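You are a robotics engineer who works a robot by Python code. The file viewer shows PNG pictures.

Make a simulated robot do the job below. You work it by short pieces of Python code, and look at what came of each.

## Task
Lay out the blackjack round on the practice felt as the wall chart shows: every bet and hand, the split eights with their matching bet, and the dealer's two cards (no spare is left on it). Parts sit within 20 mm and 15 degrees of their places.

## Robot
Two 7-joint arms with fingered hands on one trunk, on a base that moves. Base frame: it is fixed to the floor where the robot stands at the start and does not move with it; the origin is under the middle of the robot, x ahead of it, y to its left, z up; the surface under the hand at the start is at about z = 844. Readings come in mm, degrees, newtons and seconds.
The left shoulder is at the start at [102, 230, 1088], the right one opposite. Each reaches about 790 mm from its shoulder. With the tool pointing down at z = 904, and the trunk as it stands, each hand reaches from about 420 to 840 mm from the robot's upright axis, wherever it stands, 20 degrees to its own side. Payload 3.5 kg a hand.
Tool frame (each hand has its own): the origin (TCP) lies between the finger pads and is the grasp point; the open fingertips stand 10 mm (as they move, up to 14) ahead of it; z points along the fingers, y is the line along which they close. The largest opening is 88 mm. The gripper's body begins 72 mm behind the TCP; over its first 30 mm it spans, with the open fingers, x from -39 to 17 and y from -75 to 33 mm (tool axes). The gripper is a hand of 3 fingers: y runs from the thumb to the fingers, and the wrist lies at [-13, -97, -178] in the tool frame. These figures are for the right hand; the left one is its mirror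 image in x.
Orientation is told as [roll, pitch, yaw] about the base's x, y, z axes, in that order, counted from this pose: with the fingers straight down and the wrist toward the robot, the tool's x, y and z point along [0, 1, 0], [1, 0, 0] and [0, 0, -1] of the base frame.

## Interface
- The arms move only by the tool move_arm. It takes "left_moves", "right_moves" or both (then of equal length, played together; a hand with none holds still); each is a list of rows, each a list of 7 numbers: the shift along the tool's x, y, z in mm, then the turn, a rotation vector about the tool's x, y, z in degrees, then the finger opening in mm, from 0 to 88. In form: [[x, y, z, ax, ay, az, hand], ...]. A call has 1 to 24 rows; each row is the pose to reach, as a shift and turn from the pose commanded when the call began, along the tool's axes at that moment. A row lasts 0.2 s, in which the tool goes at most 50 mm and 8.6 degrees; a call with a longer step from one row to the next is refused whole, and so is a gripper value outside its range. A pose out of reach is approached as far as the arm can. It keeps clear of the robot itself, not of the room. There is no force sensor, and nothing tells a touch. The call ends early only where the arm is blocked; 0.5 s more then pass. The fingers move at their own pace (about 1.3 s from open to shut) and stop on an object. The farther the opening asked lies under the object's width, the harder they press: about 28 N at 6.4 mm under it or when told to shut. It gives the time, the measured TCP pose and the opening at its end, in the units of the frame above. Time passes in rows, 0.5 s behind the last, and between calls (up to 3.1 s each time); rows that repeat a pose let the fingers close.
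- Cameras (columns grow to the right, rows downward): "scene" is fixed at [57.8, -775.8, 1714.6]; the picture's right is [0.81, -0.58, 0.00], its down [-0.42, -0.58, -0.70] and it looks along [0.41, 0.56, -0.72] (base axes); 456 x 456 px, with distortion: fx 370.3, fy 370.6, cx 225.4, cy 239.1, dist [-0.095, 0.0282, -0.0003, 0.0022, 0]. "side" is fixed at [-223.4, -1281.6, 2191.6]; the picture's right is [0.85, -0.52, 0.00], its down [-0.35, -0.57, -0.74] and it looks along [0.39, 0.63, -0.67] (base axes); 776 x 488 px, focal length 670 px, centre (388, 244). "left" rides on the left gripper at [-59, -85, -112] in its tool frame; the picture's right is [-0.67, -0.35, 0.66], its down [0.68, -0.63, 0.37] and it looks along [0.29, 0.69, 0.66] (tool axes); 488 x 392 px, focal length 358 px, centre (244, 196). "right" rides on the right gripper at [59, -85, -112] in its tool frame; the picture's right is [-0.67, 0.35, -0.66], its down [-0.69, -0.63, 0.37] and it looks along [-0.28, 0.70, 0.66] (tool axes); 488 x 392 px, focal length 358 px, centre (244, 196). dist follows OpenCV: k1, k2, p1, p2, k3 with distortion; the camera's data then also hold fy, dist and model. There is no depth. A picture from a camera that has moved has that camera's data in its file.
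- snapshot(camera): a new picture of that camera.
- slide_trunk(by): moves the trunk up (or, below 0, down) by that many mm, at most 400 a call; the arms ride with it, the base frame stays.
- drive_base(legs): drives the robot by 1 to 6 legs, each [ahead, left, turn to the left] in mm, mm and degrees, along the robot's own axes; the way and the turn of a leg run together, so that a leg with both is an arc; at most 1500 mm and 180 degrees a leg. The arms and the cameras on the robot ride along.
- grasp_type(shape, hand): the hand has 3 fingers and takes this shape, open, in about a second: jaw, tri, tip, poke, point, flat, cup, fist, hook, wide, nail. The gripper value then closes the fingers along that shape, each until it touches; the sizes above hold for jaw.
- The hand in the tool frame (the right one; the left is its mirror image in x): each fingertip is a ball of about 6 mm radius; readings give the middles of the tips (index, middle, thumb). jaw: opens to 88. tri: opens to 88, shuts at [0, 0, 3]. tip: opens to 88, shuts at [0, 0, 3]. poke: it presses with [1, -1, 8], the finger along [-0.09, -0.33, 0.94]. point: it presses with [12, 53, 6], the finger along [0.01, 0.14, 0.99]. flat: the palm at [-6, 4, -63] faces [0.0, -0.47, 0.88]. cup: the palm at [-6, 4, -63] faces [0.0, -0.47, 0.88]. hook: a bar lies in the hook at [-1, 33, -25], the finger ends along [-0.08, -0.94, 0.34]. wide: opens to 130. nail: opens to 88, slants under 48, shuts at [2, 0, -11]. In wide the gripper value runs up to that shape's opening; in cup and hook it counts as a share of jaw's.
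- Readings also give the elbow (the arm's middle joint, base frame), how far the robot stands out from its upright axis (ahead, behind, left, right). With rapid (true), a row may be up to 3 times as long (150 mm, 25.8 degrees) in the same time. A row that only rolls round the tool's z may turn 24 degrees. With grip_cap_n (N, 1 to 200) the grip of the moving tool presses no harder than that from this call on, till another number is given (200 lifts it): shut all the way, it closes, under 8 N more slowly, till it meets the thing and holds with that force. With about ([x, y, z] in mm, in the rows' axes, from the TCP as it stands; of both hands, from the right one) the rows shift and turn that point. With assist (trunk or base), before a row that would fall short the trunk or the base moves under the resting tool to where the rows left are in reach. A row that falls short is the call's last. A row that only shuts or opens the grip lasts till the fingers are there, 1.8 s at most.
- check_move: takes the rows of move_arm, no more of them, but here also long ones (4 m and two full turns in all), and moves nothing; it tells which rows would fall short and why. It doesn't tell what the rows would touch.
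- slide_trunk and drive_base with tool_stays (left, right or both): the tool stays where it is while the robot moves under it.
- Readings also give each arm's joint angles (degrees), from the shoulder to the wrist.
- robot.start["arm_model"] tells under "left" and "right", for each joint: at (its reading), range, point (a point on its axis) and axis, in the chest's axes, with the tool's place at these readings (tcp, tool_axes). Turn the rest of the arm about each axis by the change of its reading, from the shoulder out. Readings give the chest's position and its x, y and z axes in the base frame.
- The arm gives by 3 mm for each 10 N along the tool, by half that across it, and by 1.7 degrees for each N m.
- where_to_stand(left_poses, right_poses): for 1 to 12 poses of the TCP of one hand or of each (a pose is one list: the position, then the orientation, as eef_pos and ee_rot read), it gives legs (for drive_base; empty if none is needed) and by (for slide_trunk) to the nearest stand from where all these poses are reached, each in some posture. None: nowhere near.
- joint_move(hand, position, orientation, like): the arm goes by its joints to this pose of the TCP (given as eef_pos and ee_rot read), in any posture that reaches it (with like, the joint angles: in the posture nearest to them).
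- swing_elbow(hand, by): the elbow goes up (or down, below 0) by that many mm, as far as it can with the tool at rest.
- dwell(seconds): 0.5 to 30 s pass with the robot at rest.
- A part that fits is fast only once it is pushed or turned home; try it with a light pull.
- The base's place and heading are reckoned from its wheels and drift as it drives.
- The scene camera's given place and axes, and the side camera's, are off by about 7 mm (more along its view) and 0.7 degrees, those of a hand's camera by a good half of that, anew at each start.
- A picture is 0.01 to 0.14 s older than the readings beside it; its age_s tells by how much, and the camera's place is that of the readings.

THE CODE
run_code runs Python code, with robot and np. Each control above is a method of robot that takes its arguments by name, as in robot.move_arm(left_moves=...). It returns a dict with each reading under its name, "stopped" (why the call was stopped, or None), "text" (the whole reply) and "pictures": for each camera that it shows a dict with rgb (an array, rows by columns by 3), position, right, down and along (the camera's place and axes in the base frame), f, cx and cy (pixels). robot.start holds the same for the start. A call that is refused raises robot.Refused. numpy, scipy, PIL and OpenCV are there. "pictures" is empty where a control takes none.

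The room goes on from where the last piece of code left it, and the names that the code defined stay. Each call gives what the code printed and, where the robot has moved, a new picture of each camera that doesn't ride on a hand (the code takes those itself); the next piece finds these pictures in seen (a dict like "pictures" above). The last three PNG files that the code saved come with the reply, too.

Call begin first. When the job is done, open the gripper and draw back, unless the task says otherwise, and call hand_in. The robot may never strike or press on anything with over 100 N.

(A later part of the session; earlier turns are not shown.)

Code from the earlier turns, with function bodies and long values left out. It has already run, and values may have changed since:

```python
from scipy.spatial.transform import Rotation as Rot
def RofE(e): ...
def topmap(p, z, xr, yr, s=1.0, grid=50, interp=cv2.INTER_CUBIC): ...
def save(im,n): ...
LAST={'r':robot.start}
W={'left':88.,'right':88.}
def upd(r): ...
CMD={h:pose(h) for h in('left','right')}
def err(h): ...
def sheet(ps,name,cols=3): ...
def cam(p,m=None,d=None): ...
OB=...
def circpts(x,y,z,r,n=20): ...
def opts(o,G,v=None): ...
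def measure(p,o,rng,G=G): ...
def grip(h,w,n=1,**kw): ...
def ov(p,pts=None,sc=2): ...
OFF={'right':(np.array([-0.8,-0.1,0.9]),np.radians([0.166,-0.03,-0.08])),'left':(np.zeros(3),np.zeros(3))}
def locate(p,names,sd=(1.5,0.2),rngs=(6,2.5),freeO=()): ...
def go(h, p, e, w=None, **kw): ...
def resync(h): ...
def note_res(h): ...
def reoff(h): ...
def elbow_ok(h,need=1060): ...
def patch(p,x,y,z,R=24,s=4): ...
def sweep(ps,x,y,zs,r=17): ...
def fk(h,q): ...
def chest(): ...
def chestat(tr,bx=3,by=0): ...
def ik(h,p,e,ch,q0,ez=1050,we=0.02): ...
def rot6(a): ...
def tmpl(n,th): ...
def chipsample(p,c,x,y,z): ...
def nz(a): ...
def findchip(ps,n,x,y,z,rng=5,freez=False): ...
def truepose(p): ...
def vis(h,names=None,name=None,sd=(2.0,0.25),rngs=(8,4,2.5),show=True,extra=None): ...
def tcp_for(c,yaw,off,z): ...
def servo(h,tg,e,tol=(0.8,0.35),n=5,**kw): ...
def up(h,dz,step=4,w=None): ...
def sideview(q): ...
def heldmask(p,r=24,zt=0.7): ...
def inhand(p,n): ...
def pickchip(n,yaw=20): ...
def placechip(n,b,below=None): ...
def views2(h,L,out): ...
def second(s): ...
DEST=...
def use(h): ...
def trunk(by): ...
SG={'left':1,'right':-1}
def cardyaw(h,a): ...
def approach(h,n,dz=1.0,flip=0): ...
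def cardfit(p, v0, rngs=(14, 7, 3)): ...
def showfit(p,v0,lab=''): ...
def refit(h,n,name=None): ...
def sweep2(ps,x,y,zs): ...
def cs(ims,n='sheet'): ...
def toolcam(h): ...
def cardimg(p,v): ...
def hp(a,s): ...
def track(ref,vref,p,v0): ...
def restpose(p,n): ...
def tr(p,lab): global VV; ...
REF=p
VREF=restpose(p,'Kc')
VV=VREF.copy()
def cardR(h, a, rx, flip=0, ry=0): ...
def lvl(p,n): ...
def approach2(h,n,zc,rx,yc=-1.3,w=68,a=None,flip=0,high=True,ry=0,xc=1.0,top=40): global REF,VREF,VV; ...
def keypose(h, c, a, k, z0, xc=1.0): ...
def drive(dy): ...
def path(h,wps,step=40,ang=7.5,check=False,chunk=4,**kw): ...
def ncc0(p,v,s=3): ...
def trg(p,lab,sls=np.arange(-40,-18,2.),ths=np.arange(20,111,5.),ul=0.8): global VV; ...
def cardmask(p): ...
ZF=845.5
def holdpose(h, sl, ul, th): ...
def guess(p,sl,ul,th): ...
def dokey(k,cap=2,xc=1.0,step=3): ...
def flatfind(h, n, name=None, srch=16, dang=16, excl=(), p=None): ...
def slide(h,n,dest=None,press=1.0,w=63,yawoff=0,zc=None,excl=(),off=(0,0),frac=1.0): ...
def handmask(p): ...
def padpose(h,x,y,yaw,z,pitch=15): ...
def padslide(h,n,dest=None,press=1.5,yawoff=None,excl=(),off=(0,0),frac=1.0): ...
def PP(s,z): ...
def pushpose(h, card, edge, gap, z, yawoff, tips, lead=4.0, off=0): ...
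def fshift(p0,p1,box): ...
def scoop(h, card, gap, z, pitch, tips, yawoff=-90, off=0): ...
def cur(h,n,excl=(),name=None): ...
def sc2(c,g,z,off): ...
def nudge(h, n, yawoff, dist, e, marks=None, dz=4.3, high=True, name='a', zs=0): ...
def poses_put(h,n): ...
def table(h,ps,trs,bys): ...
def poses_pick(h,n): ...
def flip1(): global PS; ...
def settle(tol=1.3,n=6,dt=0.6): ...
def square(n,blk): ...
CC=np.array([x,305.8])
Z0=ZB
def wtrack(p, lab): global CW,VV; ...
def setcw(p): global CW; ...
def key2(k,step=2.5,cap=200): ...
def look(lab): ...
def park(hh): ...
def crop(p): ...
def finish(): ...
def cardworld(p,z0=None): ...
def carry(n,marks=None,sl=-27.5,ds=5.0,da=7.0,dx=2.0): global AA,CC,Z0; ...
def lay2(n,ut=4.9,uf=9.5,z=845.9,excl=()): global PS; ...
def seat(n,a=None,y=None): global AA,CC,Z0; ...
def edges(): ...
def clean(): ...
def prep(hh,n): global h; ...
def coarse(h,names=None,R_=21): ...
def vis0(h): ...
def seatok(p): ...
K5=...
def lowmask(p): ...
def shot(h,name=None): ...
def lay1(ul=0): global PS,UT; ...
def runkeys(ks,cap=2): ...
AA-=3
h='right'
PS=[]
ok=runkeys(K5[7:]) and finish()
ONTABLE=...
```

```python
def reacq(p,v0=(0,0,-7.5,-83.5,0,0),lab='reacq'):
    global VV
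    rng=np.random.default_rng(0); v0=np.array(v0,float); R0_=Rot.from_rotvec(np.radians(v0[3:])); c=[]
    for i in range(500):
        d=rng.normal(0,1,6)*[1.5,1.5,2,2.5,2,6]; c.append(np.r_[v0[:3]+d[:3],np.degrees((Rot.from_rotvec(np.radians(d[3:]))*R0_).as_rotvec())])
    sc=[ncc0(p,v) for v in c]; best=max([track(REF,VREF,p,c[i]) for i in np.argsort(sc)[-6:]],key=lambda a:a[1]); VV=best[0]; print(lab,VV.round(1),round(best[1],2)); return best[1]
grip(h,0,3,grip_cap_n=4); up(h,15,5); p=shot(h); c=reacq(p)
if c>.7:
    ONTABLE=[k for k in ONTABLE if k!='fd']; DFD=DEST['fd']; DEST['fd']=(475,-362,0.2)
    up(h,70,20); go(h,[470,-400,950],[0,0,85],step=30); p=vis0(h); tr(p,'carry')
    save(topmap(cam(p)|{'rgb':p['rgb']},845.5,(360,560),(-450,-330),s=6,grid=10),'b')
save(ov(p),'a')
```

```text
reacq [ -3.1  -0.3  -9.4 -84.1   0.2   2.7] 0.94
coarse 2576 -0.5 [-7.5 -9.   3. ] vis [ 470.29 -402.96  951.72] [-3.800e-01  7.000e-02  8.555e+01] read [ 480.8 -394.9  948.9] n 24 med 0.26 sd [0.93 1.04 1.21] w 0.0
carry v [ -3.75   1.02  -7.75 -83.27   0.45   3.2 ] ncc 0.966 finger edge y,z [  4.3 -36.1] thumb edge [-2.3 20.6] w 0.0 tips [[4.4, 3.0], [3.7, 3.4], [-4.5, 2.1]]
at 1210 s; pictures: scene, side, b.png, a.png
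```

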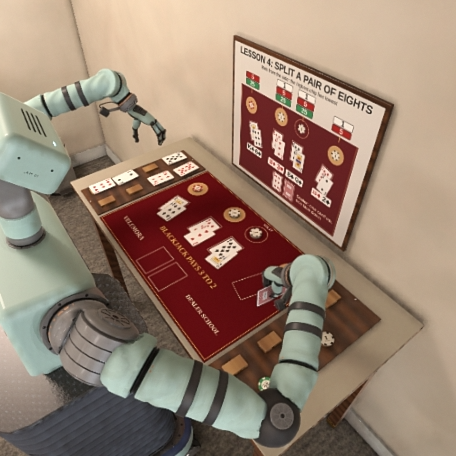

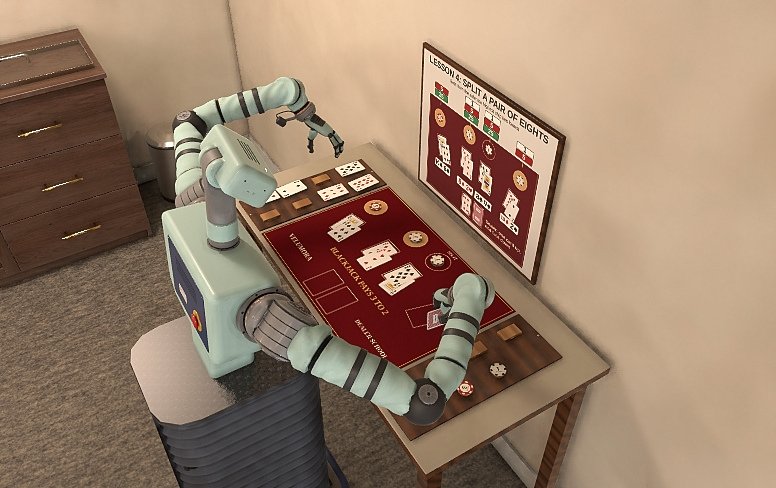

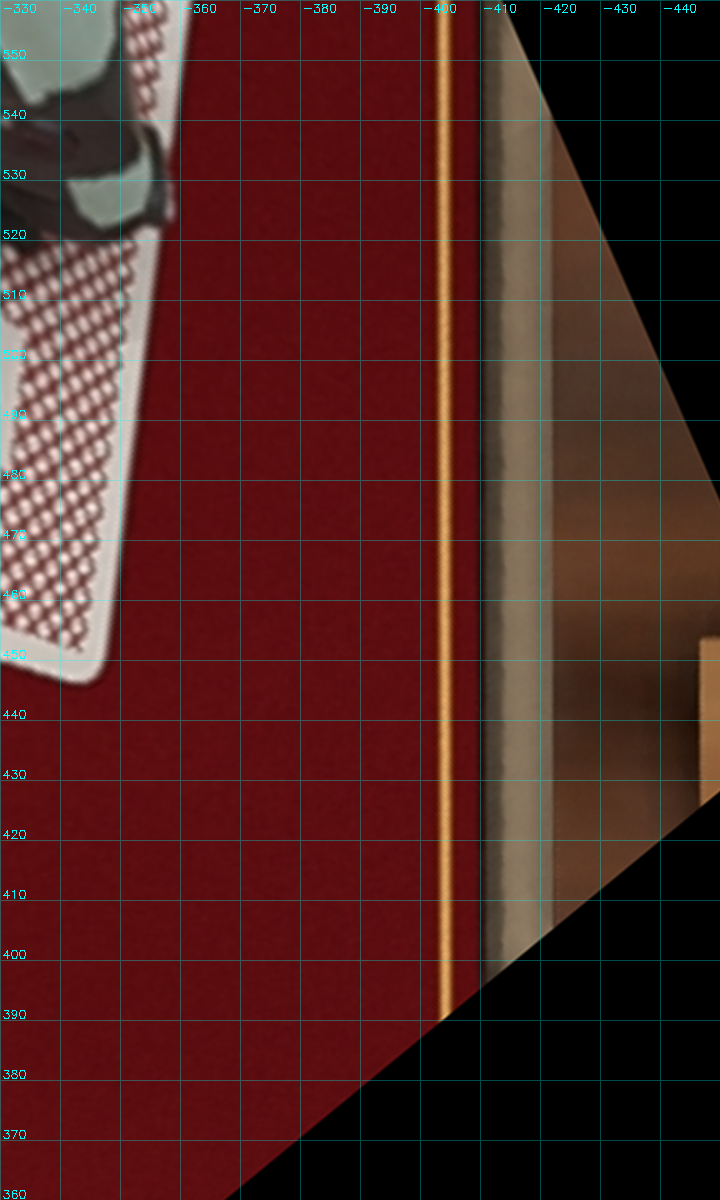

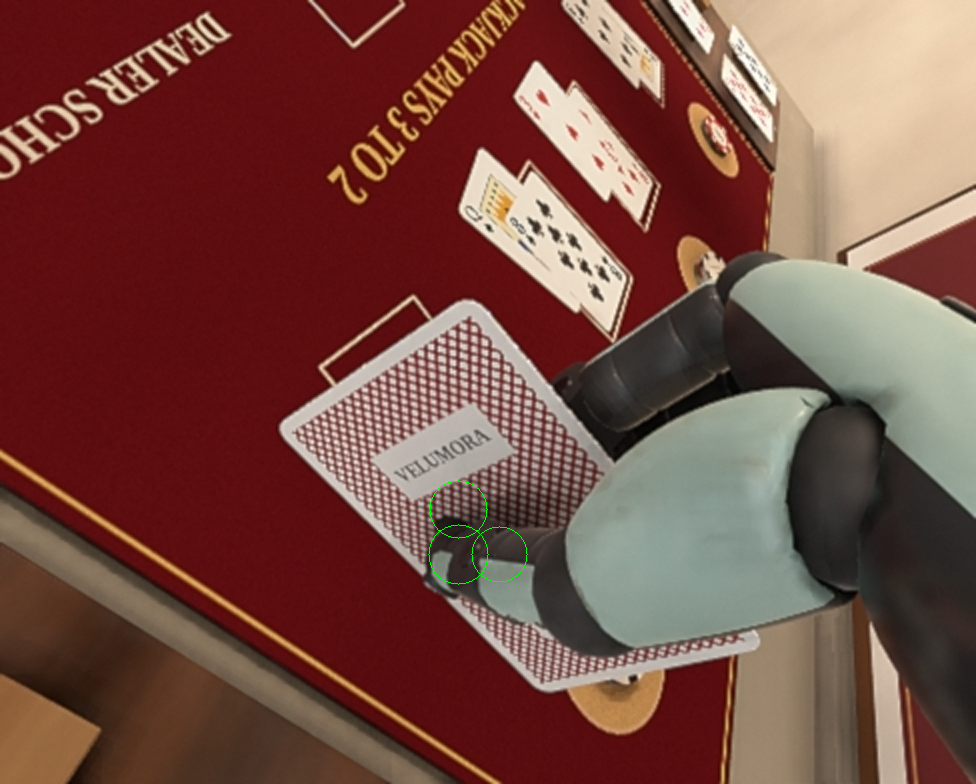

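```python
_opts=opts
def opts(o,G,v=None): return o['pts'] if 'pts' in o else _opts(o,G,v)
xs=np.arange(290,700,14.); OB['GR']=dict(t='rect',v=np.zeros(1),pts=(np.stack([xs,-403.9+(xs-475)*.0035,np.full_like(xs,845.5)],1),np.tile([0,-1.,0],(len(xs),1))))
ONTABLE+=['GR']
def carry(n,marks=None,sl=-27.5,ds=5.0,da=7.0,dx=2.0):
    global CC,AA,Z0
    a=DEST[n][2]; ey=RofE([0,0,cardyaw(h,a)])[:2,1]; CC=np.array(DEST[n][:2])+ds*ey+dx*np.array([np.cos(np.radians(a)),np.sin(np.radians(a))]); AA=a+da*SG[h]; Z0=ZF; marks=marks or ONTABLE
    if CMD[h][0][2]<940: up(h,945-CMD[h][0][2],20)
    go(h,*holdpose(h,sl,80,78),step=30); elbow_ok(h,1075); p=vis0(h)
    if tr(p,'over')<.7: reacq(p)
    go(h,*holdpose(h,sl,35,78),step=16); p=vis(h,marks,extra=cardmask,show=False,rngs=(5,2.5))
    go(h,*holdpose(h,sl,12,78),step=10); p=vis(h,marks,extra=cardmask,show=False,rngs=(4,2.5))
    go(h,*holdpose(h,sl,5,78),step=4); p=vis(h,marks,extra=cardmask,name='a',rngs=(4,2.5)); tr(p,'low'); cardworld(p); print(LAST['r'][h+'_elbow']); return p
p=carry('fd',ds=6,da=8,dx=2)
```

```text
coarse 3006 -0.5 [-7.5 -7.5  3. ] vis [ 471.94 -378.87  946.68] [-1.46  5.33 83.81] read [ 480.3 -372.   943. ] n 31 med 0.26 sd [0.69 0.17 1.02] w 0.0
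over v [ -3.77   1.09  -7.67 -83.22   0.45   3.23] ncc 0.966 finger edge y,z [  4.4 -36. ] thumb edge [-2.3 20.7] w 0.0 tips [[4.4, 3.0], [3.7, 3.4], [-4.5, 2.1]]
vis [ 470.58 -378.75  871.29] [-2.18  5.09 84.12] read [ 480.9 -371.1  869.7] n 23 med 0.18 sd [0.36 0.22 0.75] w 0.0
low v [ -3.85   1.23  -7.47 -83.19   0.42   3.28] ncc 0.967 finger edge y,z [  4.6 -35.8] thumb edge [-2.1 20.9] w 0.0 tips [[4.4, 3.0], [3.7, 3.4], [-4.5, 2.1]]
  low [-27.3   5.3] high [-15.5  61.3] tilt 78.2 along -0.2 yaw -7.9 th [-28.1  24.1] f [-19.4  22.3] [-19.7  22.5]
[250.7, -629.0, 1043.4]
at 1213 s; pictures: scene, side, a.png
```

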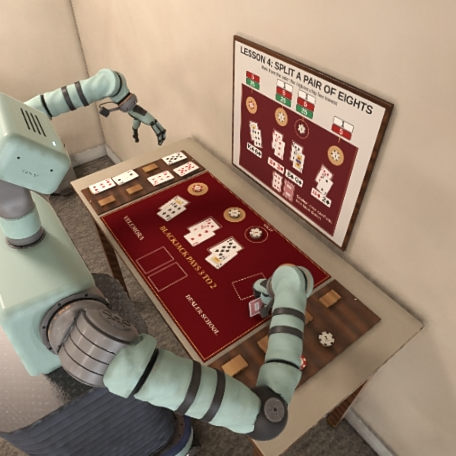

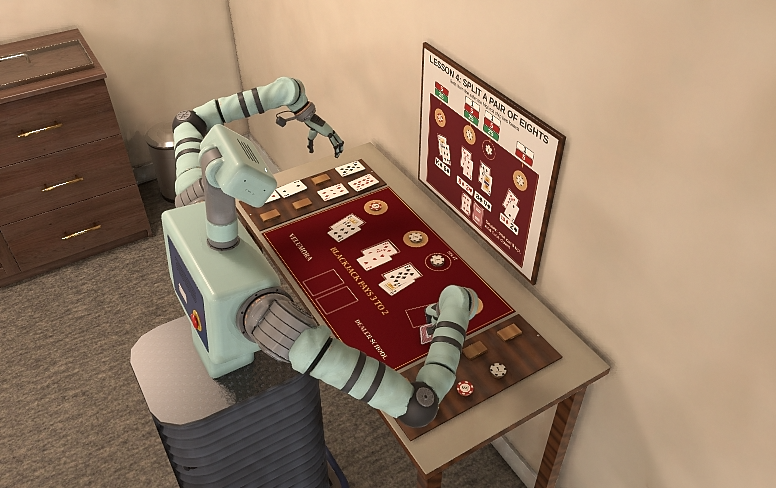

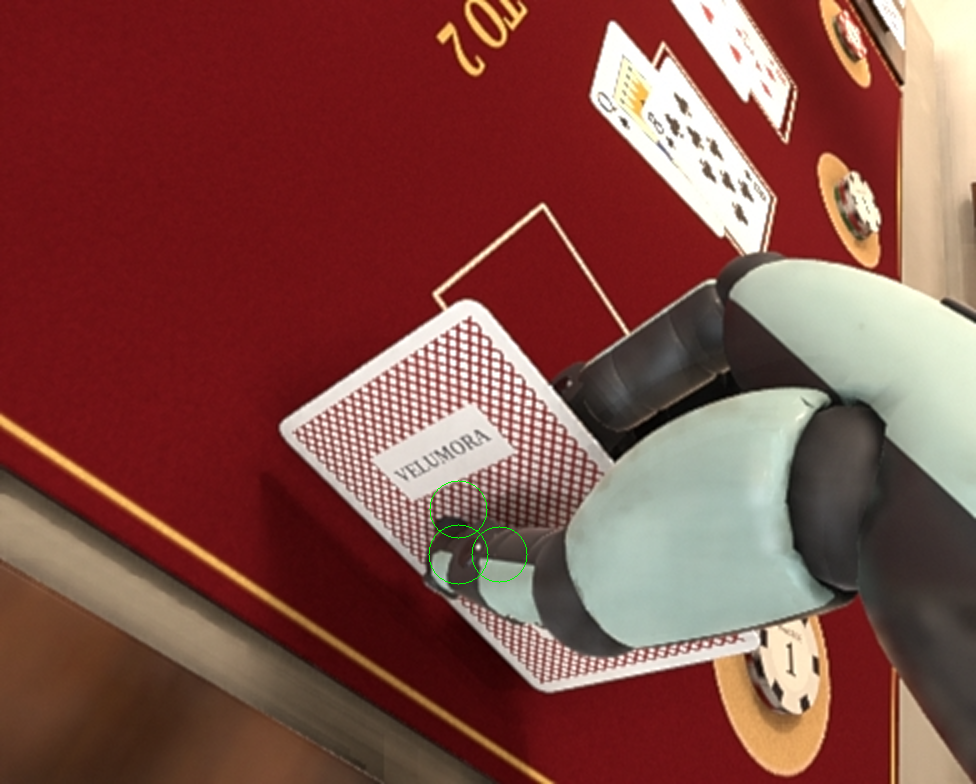

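```python
_wtrack=wtrack
def wtrack(p,lab):
    global CW,VV
    C0=CW; V0=VV.copy(); c=_wtrack(p,lab)
    if c<.8:
        t,R=truepose(p); v0=np.r_[R.T@(C0[0]-t),np.degrees(Rot.from_matrix(R.T@C0[1]).as_rotvec())]; keep=(c,VV.copy())
        for da in(0,12,-12):
            v1=v0.copy(); v1[3]+=da; c2=reacq(p,v1,'   re')
            if c2>keep[0]: keep=(c2,VV.copy())
            if c2>.85: break
        c,VV=keep
        if c>.7: setcw(p); cardworld(p)
        else: CW=C0; VV=V0
    return c
def lay1(ul=0):
    global PS,UT
    PS=[]
    go(h,*holdpose(h,-28,ul,78),step=1.5); p=shot(h); setcw(p)
    t,R=CMD[h]; path(h,[(t+2*R[:,1],R,4)]); settle(); look('loose'); us=[]
    for k in[(-32,15,-12.8,15.5),(-32.5,11,-11,13)]:
        key2(k,step=2); c=look(str(k))
        if c>.85 and abs(edges()[0])<4: us.append(edges()[0])
    UT=float(np.clip((np.mean(us) if us else -.5)+6.5,4.8,8.5)); print('UT',UT)
    for k in[(-32.3,UT,-7,UT+4.1),(-32.2,UT,-1,UT+4.3),(-32,UT,5,UT+4.3),(-32,UT,11,UT+4.3)]:
        key2(k,step=2); look(str(k[2]))
    print('lag',err(h)[0],'elbow',LAST['r'][h+'_elbow']); sheet([crop(q) for q in PS],'sheet',4)
lay1(); lay2('fd',ut=UT+.2,uf=UT+4.0,excl=('S3',))
```

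```text
loose ncc 0.65 w 1.6 / 4  low [-29.5  -0.8] high [-6.5 51.5] tilt 66.2 along -0.2 yaw -5.2 th [-30.3  18.8] f [-16.   17.1] [-14.5  16.5]
   re [ -4.2   2.8  -1.6 -68.7   1.   -0.1] 0.9
  low [-31.8  -3.8] high [-6.3 47.4] tilt 63.4 along -0.4 yaw -5.1 th [-30.3  18.8] f [-16.   17.1] [-14.5  16.5]
(-32, 15, -12.8, 15.5) ncc 0.59 w 4.8 / 7.2 lost
   re [ -2.4   4.   -6.4 -59.7   3.4  -4.9] 0.96
  low [-32.   -0.7] high [-4.5 49.4] tilt 61.2 along -1.4 yaw -2.1 th [-31.5  14.2] f [-13.6  15.4] [-12.3  14. ]
(-32.5, 11, -11, 13) ncc 0.61 w 4.8 / 7.2  low [-18.2  -4.3] high [-19.9  52.6] tilt 84.4 along -0.9 yaw 0.4 th [-30.7  10.4] f [-13.   12.7] [-11.6  11.4]
   re [ -1.7   5.2 -10.9 -62.7   5.1  -6.6] 0.96
  low [-28.   -0.6] high [-6.9 52.5] tilt 68.1 along -0.7 yaw 0.1 th [-30.7  10.4] f [-13.   12.7] [-11.6  11.4]
UT 5.822608579269229
-7 ncc 0.19 w 10.9 / 13.6 lost
   re [ -1.8   5.1 -12.6 -57.6   6.1  -7.4] 0.95
  low [-27.7  -2.5] high [-5.6 50.1] tilt 67.0 along -0.8 yaw 1.4 th [-32.6   5.7] f [-7.8  9.3] [-6.4  9.5]
-1 ncc 0.98 w 19.8 / 19.5  low [-29.   -1.6] high [ 0.7 47.1] tilt 58.3 along -0.2 yaw 1.7 th [-33.2   6.3] f [-1.   9.4] [-1.2  8.6]
5 ncc 0.98 w 24.6 / 25.2  low [-30.6  -1.7] high [ 7.8 40.3] tilt 47.2 along 0.3 yaw 1.8 th [-32.6   5.5] f [5.  9.4] [4.7 9. ]
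11 ncc 0.98 w 32.7 / 31.2  low [-31.5  -1.4] high [12.1 35. ] tilt 39.5 along 0.6 yaw 1.8 th [-35.3   6.6] f [10.8  9.7] [11.4  8.9]
lag [-0.5  0.7  3.5] elbow [235.5, -621.9, 1020.5]
17 ncc 0.98 w 37.3 / 37.1  low [-33.6  -1.6] high [16.3 25.1] tilt 27.9 along 0.3 yaw 1.2 th [-35.2   6. ] f [16.5  8.2] [16.7  8.5]
23 ncc 0.97 w 42.9 / 43.1  low [-33.6  -1. ] high [20.1 17. ] tilt 18.3 along 0.9 yaw 1.1 th [-33.7   7.3] f [23.7  9. ] [23.5  8.7]
29 ncc 0.98 w 50.1 / 49.1  low [-33.9  -1.3] high [21.4 11. ] tilt 12.3 along 1.0 yaw 0.7 th [-32.5   5.4] f [29.   9.6] [29.3  8.1]
35 ncc 0.98 w 56.0 / 55.1  low [-33.8  -1.1] high [22.8 -0.5] tilt 0.6 along 1.2 yaw 0.6 th [-33.4   6.1] f [35.3  7.9] [36.   8.3]
40 ncc 0.98 w 62.2 / 60.1  low [-33.7  -0.9] high [22.9 -0.2] tilt 0.7 along 1.4 yaw 0.6 th [-33.3   6.1] f [40.8  8.9] [39.3  8.4]
tracker [ 4.749e+02 -3.612e+02  6.000e-01  8.459e+02]
fd at [ 4.749e+02 -3.586e+02  4.000e-01  8.459e+02] error [-0.1  3.4  0.2] pts 16 med 0.4
at 1228 s; pictures: scene, side, a.png, sheet.png
```

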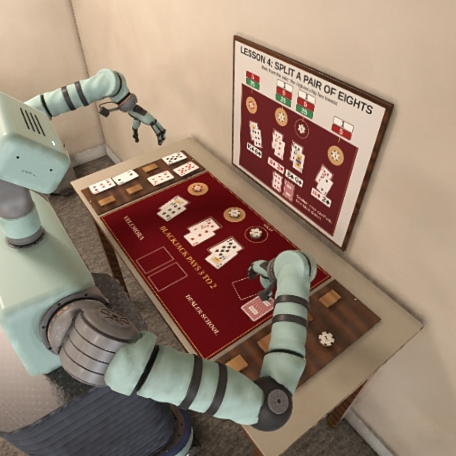

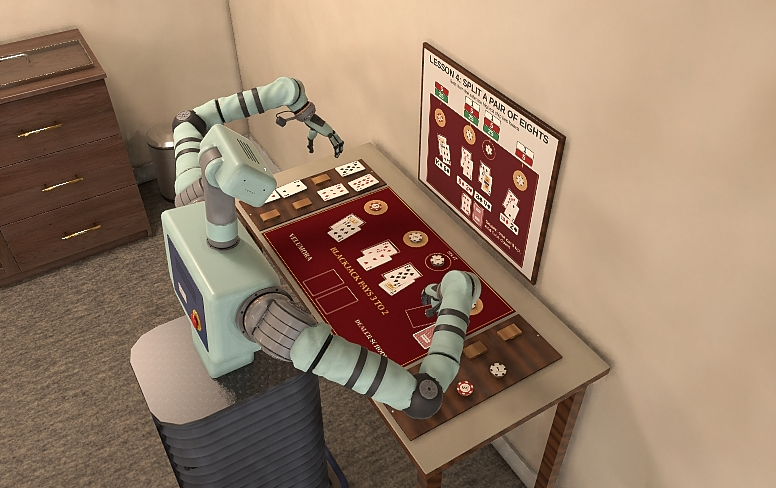

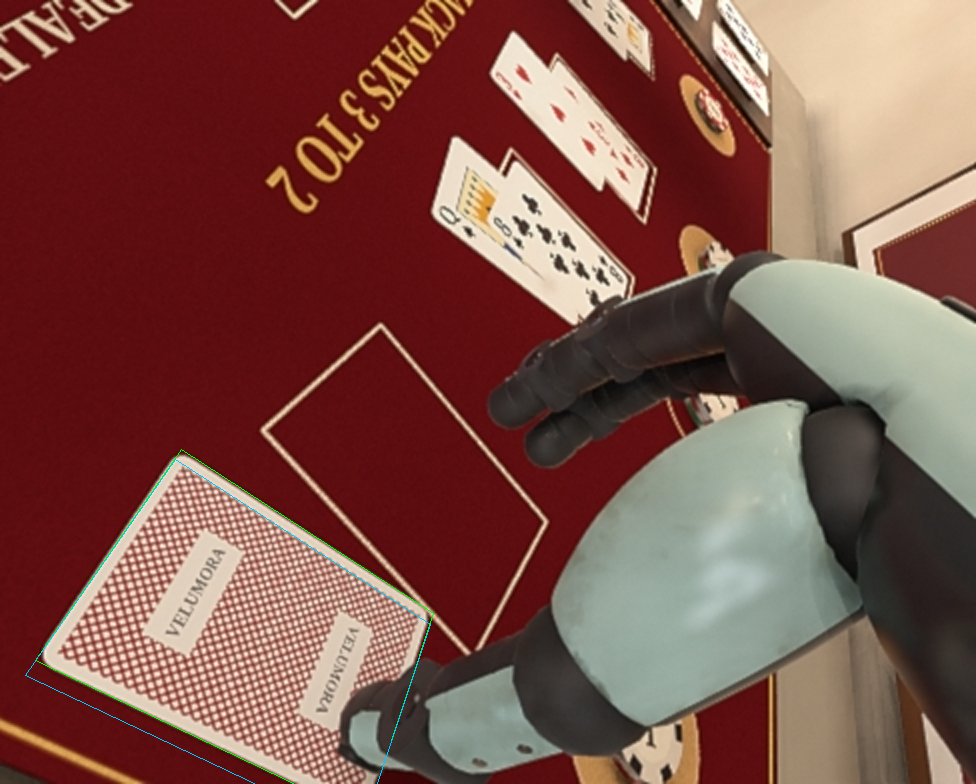

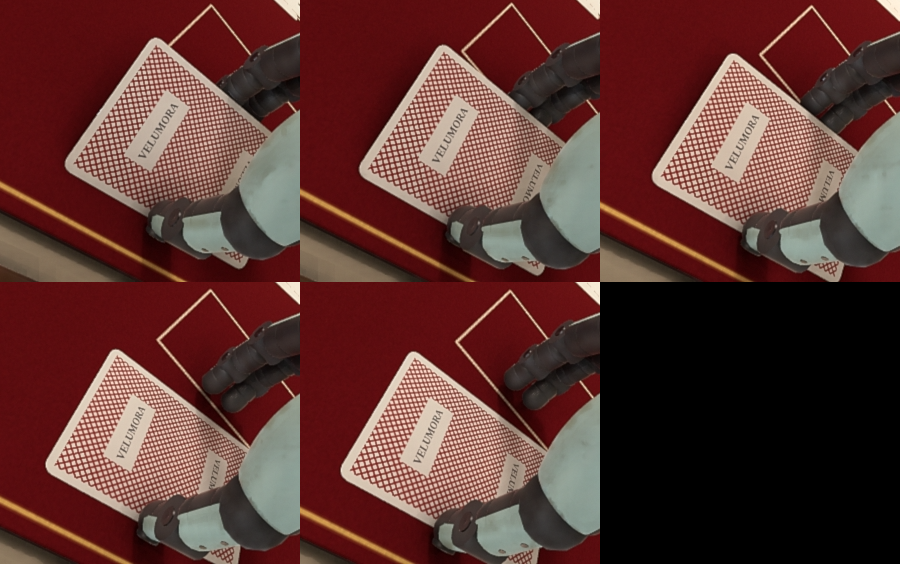

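```python
p=vis(h,rngs=(5,2.5)); flatfind(h,'fd',None,p=p,srch=4,dang=2)
nudge(h,'fd',90,OB['fd']['v'][1]+392.3,0,ONTABLE)
p=vis(h,rngs=(4,2.5)); save(topmap(cam(p)|{'rgb':p['rgb']},845.9,(410,540),(-450,-340),s=7,grid=10),'b')
```

```text
vis [ 478.06 -349.74  917.8 ] [ 0.27 -1.06 82.42] read [ 487.2 -344.1  920.2] n 39 med 0.15 sd [0.33 0.47 0.93] w 66.5
fd at [ 4.750e+02 -3.608e+02  6.000e-01  8.459e+02] error [0.  1.2 0.4] pts 16 med 0.3
vis [ 479.82 -338.79  869.58] [-5.000e-02  2.990e+01  9.029e+01] read [ 489.  -332.   869.5] n 19 med 0.06 sd [0.18 0.19 0.29] w 27.0
fd at [ 4.754e+02 -3.929e+02  5.000e-01  8.459e+02] error [  0.4 -30.9   0.3] pts 18 med 0.12
vis [ 479.59 -374.75  925.71] [-3.000e-02  2.987e+01  9.076e+01] read [ 487.7 -366.9  923.1] n 21 med 0.11 sd [0.44 0.28 0.6 ] w 29.1
at 1241 s; pictures: scene, side, a.png, b.png
```

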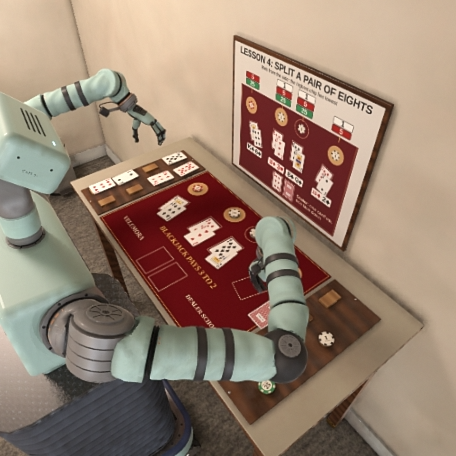

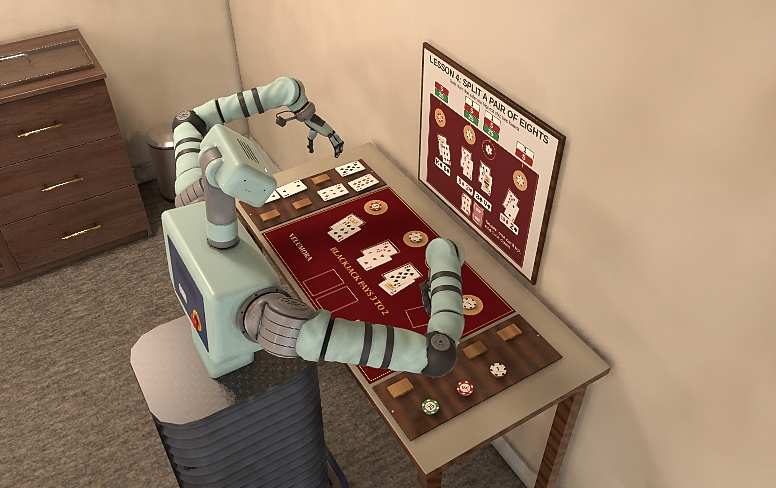

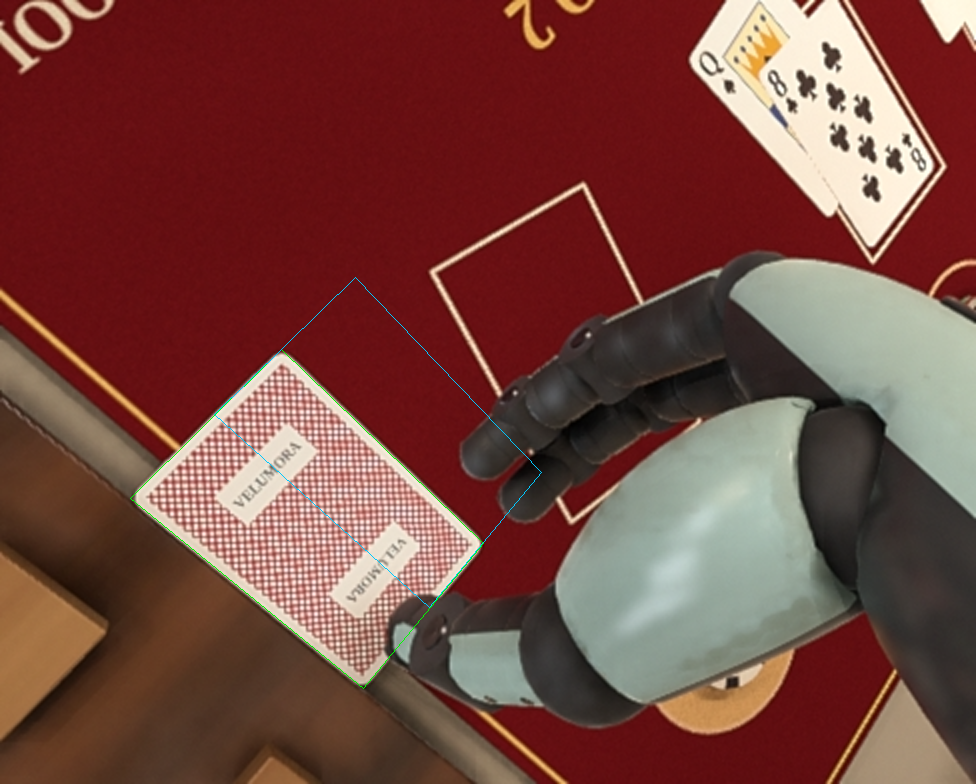

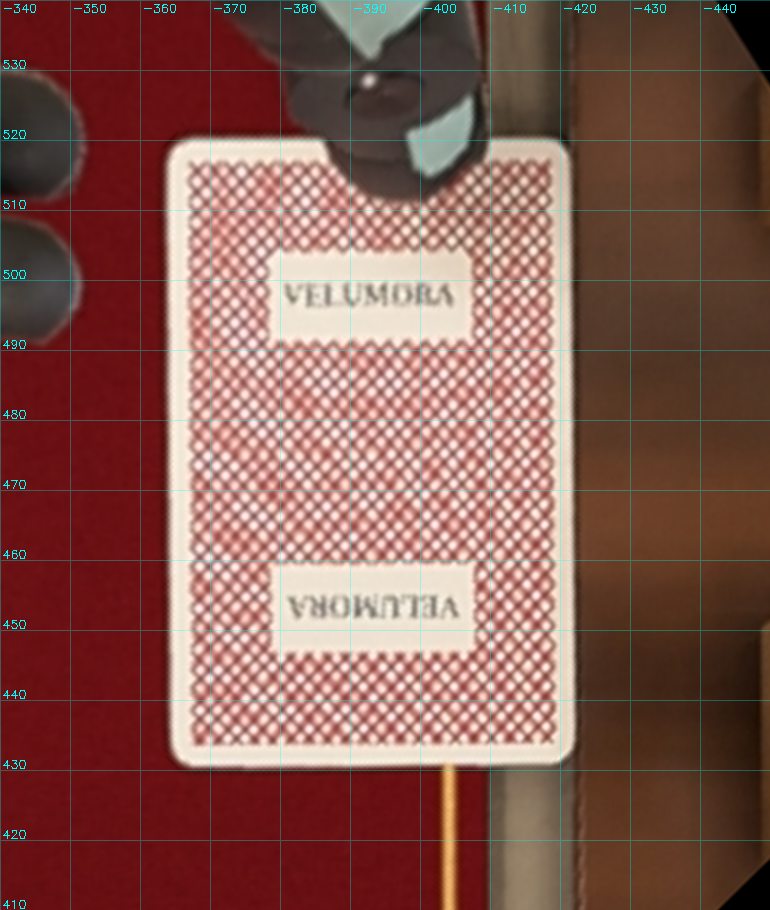

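```python
def edgeseat(n):
    global CC,AA,Z0,CW,VV,REF,VREF,PS
    x,y,a,z=OB[n]['v']; CC=np.array([x,y]); AA=a; Z0=ZF; mk=ONTABLE+[n]
    t,R,w=keypose(h,CC,AA,(-23,60,39,60),Z0); go(h,t,R,w,step=20,grip_cap_n=200); elbow_ok(h,1075); vis(h,mk,show=False,rngs=(6,3))
    for u,st_ in((30,15),(14,8),(11,3)):
        t,R,_=keypose(h,CC,AA,(-23,u,39,u),Z0); go(h,t,R,step=st_); p=vis(h,mk,rngs=(4,2.5))
    REF=p; VREF=restpose(p,n); VV=VREF.copy(); print(VREF.round(2),cardfit(p,VREF)[0].round(2)); setcw(p); PS=[]
edgeseat('fd')
for u in(8.5,7.5,6.6,5.8):
    key2((-23,u,39,9),step=1); print('lag',err(h)[0],end=' '); look(str(u))
sheet([crop(q) for q in PS],'sheet',4); save(ov(PS[-1]),'a')
```

```text
elbow 1057.6 -> 1123.0 (array([0.3, 0.1, 2.4]), array([ 0.03, -0.18, -0.01]))
vis [ 474.55 -384.22  877.76] [-9.000e-02 -1.000e-01  9.024e+01] read [ 485.  -376.7  877.4] n 36 med 0.12 sd [0.14 0.18 0.43] w 49.3
vis [ 475.13 -384.42  861.58] [-0.1  -0.14 90.8 ] read [ 484.7 -376.6  860.6] n 33 med 0.07 sd [0.1  0.22 0.41] w 49.3
vis [ 473.92 -384.67  859.02] [9.000e-02 1.300e-01 9.038e+01] read [ 483.5 -377.6  858.2] n 31 med 0.06 sd [0.1  0.22 0.42] w 49.3
[-1.49 -8.21 13.14 -0.13 -0.09 -0.08] [-1.46 -8.33 12.83  0.2  -0.19 -0.07]
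lag [1.5 0.6 3.3] 8.5 ncc 0.99 w 49.3 / 50.0  low [-28.6   0.4] high [28.6  0.7] tilt 0.3 along 0.8 yaw 0.6 th [-23.6   8.4] f [39.6  8.3] [39.3  7.2]
lag [0.2 0.4 2.2] 7.5 ncc 0.99 w 49.3 / 50.0  low [-28.    0.1] high [29.2  0.3] tilt 0.2 along 0.8 yaw 0.6 th [-23.6   7.4] f [39.6  8.3] [39.3  7.2]
lag [-0.3  0.8  2.2] 6.6 ncc 0.99 w 49.3 / 50.0  low [-28.4  -0. ] high [28.8  0.3] tilt 0.3 along 0.3 yaw 0.6 th [-23.6   6.5] f [39.6  8.3] [39.3  7.2]
lag [0.5 0.5 2.3] 5.8 ncc 0.99 w 49.4 / 50.0  low [-28.1  -0.7] high [29.   1.9] tilt 2.6 along 0.4 yaw 0.5 th [-23.6   5.7] f [39.6  8.3] [39.4  7.2]
at 1248 s; pictures: scene, side, sheet.png, a.png
```

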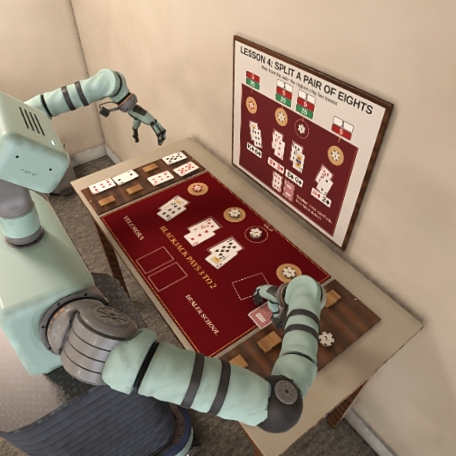

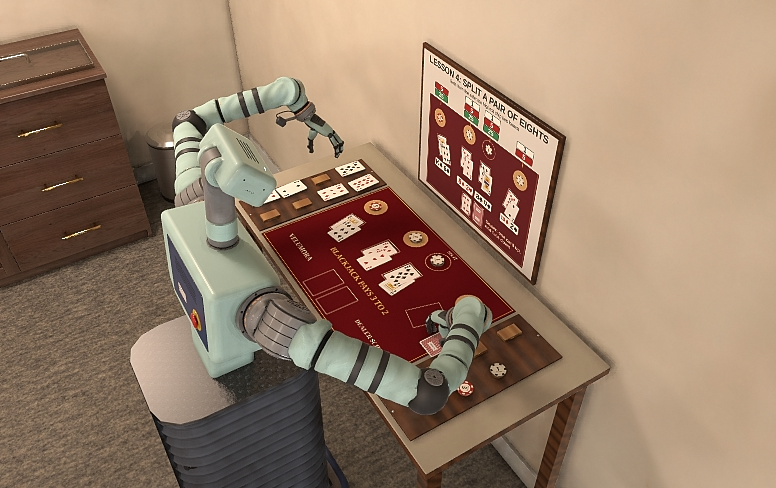

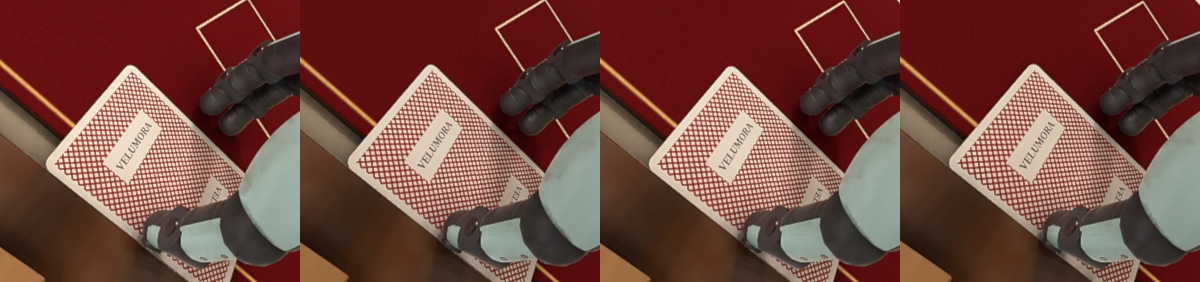

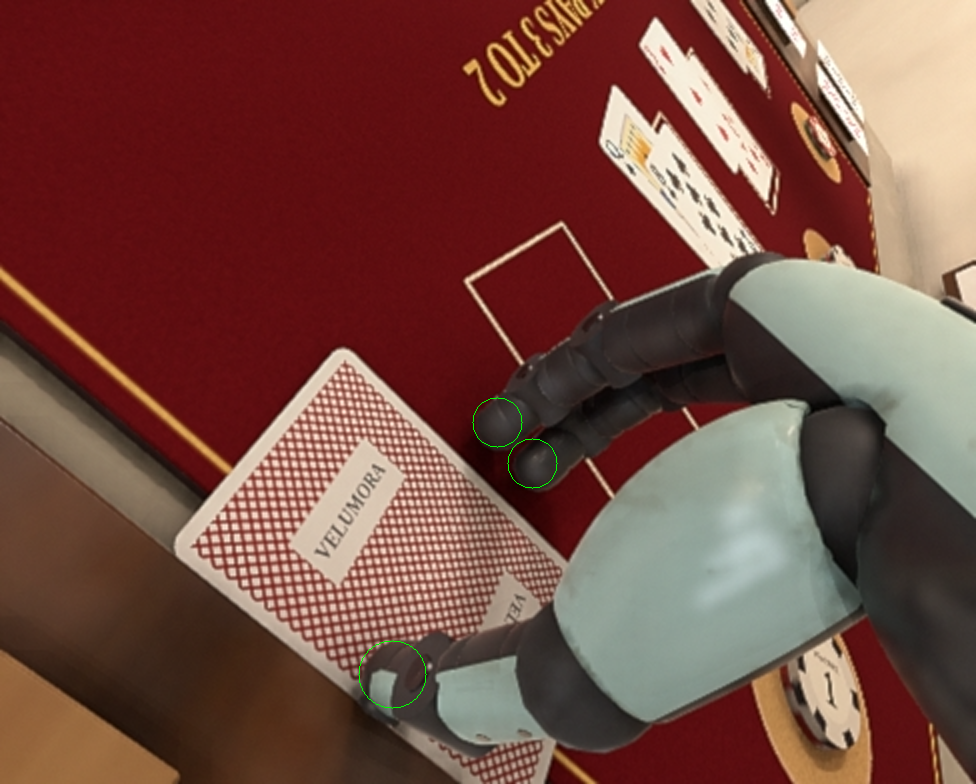

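```python
PS=[]
for u in(5.0,4.3,3.6):
    key2((-22.6,u,39.4,9),step=1); print('lag',err(h)[0],end=' '); look(str(u))
    if edges()[1]>13.5: break
sheet([crop(q) for q in PS],'sheet',4); save(ov(PS[-1]),'a')
```

```text
lag [-0.2  0.   2.1] 5.0 ncc 0.98 w 49.2 / 50.0  low [-28.3  -1.8] high [28.2  6.7] tilt 8.5 along 0.1 yaw 0.5 th [-23.1   4.9] f [40.   8.3] [39.8  7.2]
lag [0.1 0.3 2.2] 4.3 ncc 0.96 w 49.2 / 50.0  low [-28.2  -3.3] high [26.8 12.6] tilt 16.1 along 0.2 yaw 0.4 th [-23.1   4.2] f [40.   8.3] [39.7  7.2]
at 1249 s; pictures: scene, side, sheet.png, a.png
```

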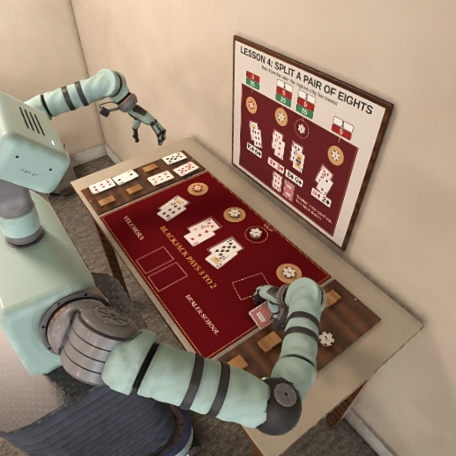

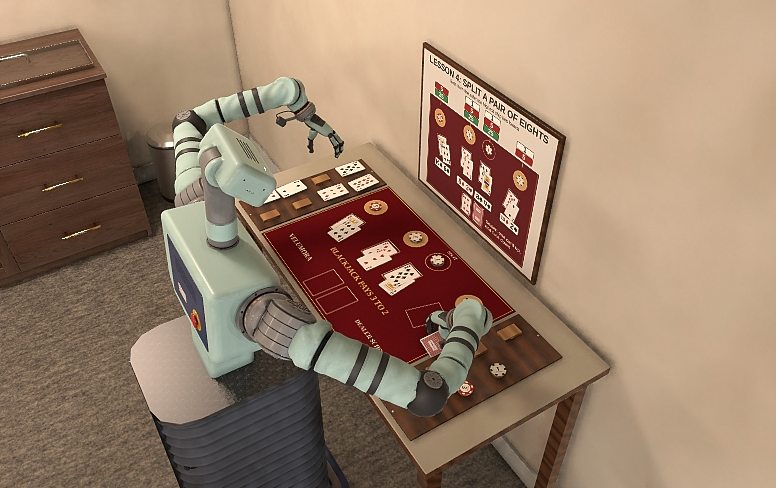

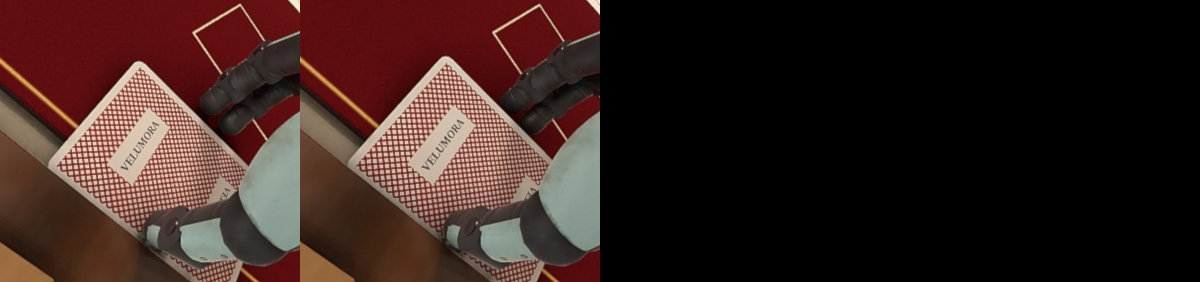

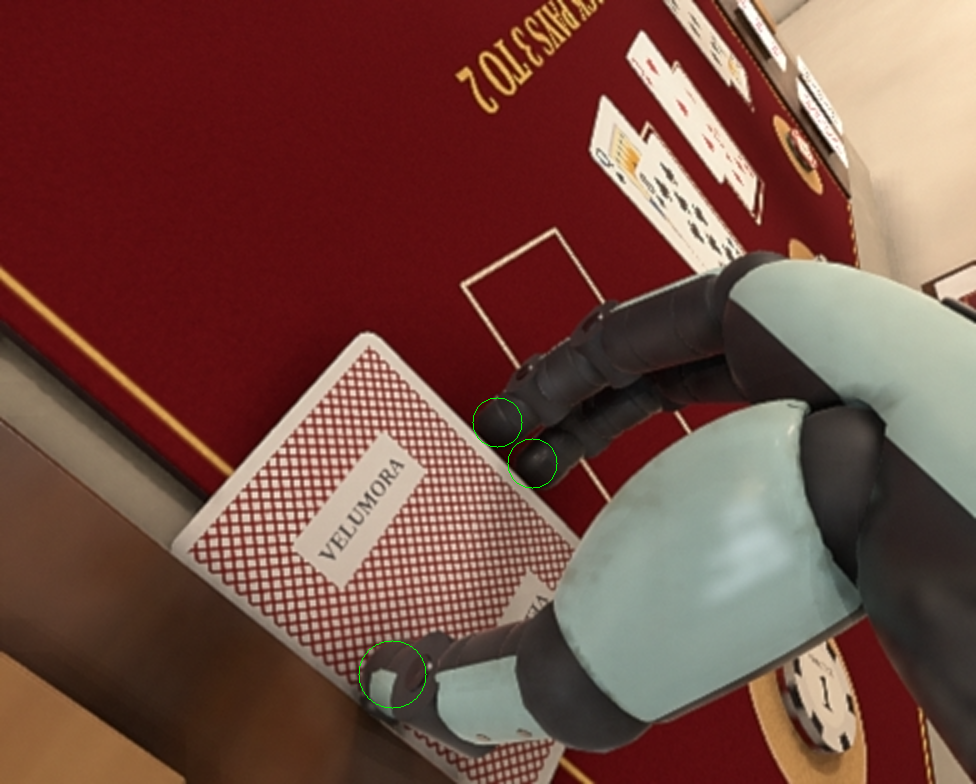

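```python
KE=[(-22.6,4.3,36,8.5),(-22.6,4.3,32.6,8.5),(-22.6,4.4,29.3,8.5),(-25,8,26.9,9),(-29.5,9.4,22.9,12.5),(-32,9.4,17.3,15),(-32,9.4,12.5,15.5),(-31.5,9.7,6.5,17),(-31,11,1,18),(-31,13,-5,18),(-30.5,15,-11,18)]
def dokey(k,cap=2,xc=1.0,step=3):
    t,R,w=keypose(h,CC,AA,k,Z0,xc)
    if 0<w and abs(w-W[h])<2.5: w=W[h]
    go(h,t,R,w,step=step,ang=4,grip_cap_n=cap)
PS=[]; ok=runkeys(KE[:6]); sheet([crop(q) for q in PS],'sheet',3)
```

```text
lag [1.  0.2 2.9] (-22.6, 4.3, 36, 8.5) ncc 0.94 w 45.8 / 46.8  low [-27.8  -3.6] high [26.3 15.2] tilt 19.1 along 0.9 yaw 0.4 th [-22.5   3.7] f [35.8  8.3] [36.6  7.2]
lag [ 0.7 -1.   2.7] (-22.6, 4.3, 32.6, 8.5) ncc 0.96 w 42.6 / 43.4  low [-27.7  -3.1] high [27.6 11.5] tilt 14.8 along 0.4 yaw 0.5 th [-21.8   3.7] f [33.   6.1] [33.2  7. ]
lag [-0.   1.9  3.2] (-22.6, 4.4, 29.3, 8.5) ncc 0.94 w 38.9 / 40.1  low [-28.2  -3.4] high [25.8 15.4] tilt 19.2 along -0.1 yaw 0.3 th [-22.3   3.8] f [29.2  7.1] [29.4  7.1]
lag [0.5 1.2 2. ] (-25, 8, 26.9, 9) ncc 0.91 w 39.1 / 40.1  low [-29.7  -3.5] high [24.  16.3] tilt 20.3 along 0.4 yaw 0.1 th [-25.1   7.9] f [26.8  7.6] [27.   7.6]
lag [0.5 0.  2.1] (-29.5, 9.4, 22.9, 12.5) ncc 0.89 w 39.1 / 40.1  low [-29.1  -4. ] high [20.9 23.7] tilt 29.0 along 0.0 yaw 0.1 th [-29.3   9.3] f [22.5 11.1] [22.7 11.1]
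lag [0.7 0.8 2.2] (-32, 9.4, 17.3, 15) ncc 0.86 w 39.1 / 40.1  low [-29.2  -3.3] high [16.4 31.2] tilt 37.1 along 0.2 yaw 0.1 th [-33.3   9.2] f [18.4 13.7] [18.6 13.7]
at 1253 s; pictures: scene, side, sheet.png
```

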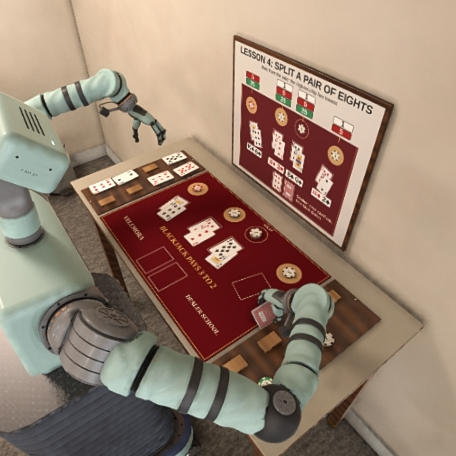

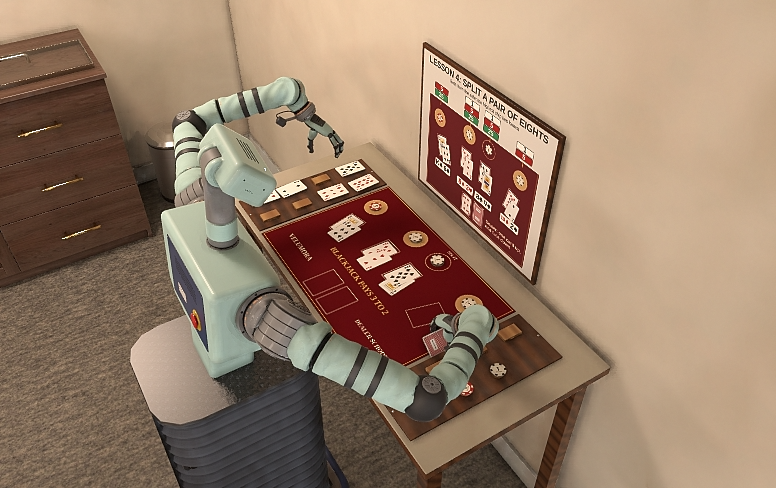

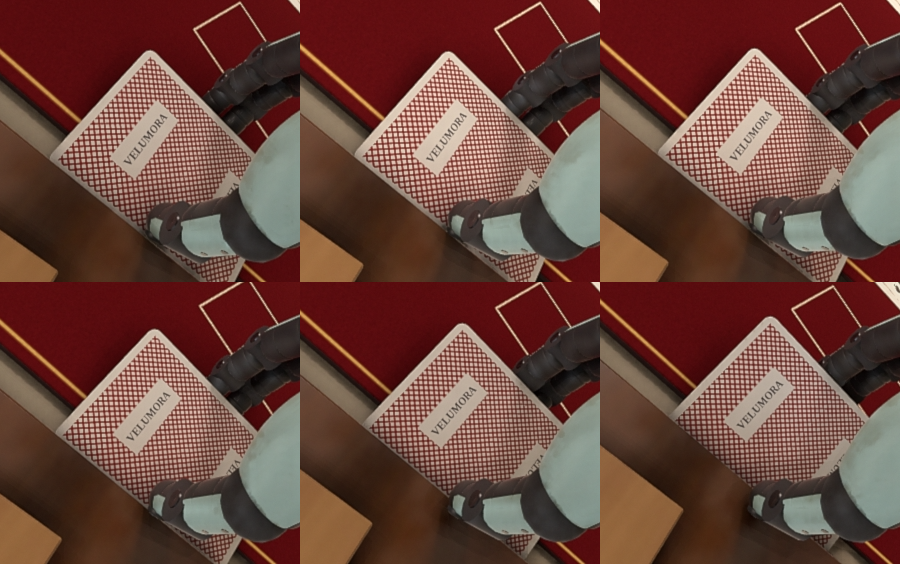

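```python
def finish(k=(-28.5,20.5,-16.5,20.5)):
    dokey(k,cap=4); settle(); grip(h,0,3,grip_cap_n=4); settle(); PS.append(shot(h))
    up(h,15,5); p=shot(h); PS.append(p); return reacq(p)>.75
PS=[]; ok=runkeys(KE[6:]) and finish((-29.5,17,-17.5,17)); print(ok,LAST['r'][h+'_elbow']); sheet([crop(q) for q in PS],'sheet',4)
```

```text
lag [0.7 0.1 2.4] (-32, 9.4, 12.5, 15.5) ncc 0.81 w 33.6 / 32.9  low [-18.   -8.6] high [-5.2 47. ] tilt 76.4 along 0.5 yaw -9.4 th [-31.3  11.2] f [13.1 15.3] [13.9 15.2]
lag [0.  0.3 1.6] (-31.5, 9.7, 6.5, 17) ncc 0.84 w 26.5 / 26.7  low [-28.3  -4.7] high [-5.5 47.8] tilt 66.4 along 0.8 yaw -11.8 th [-32.    9.9] f [ 6.8 16. ] [ 6.3 16.8]
lag [0.2 0.5 1.3] (-31, 11, 1, 18) ncc 0.67 w 21.7 / 20.8  low [-25.6  -6.2] high [-25.2  50.9] tilt 86.2 along 2.0 yaw -17.8 th [-30.2  11. ] f [ 2.  17.8] [ 2.2 17.8]
   re [ -0.6  -1.3  -7.  -71.3 -11.2   3.9] 0.81
   re [ -0.7   0.7  -9.8 -83.7  -8.5   1.2] 0.81
   re [ -0.8  -0.6  -6.7 -71.2 -10.3   3.3] 0.81
  low [-20.4  -4.9] high [-14.   51.9] tilt 82.8 along 0.2 yaw -8.8 th [-30.2  11. ] f [ 2.  17.8] [ 2.2 17.8]
lag [ 0.7 -0.4  2.6] (-31, 13, -5, 18) ncc 0.82 w 15.9 / 14.5  low [-15.9   0. ] high [-21.4  56.8] tilt 83.3 along 0.1 yaw -5.2 th [-31.5  13.1] f [-4.9 17.9] [-4.7 17.7]
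lag [-1.8  0.4  1.5] (-30.5, 15, -11, 18) ncc 0.81 w 9.1 / 7.7  low [-17.3   0.4] high [-21.9  57.4] tilt 84.4 along -0.2 yaw -3.9 th [-30.9  16.2] f [-10.4  18.2] [-10.9  18.3]
reacq [ -1.8  -0.8  -5.5 -84.7  -2.8   5.8] 0.97
True [257.4, -653.2, 1113.8]
at 1263 s; pictures: scene, side, sheet.png
```

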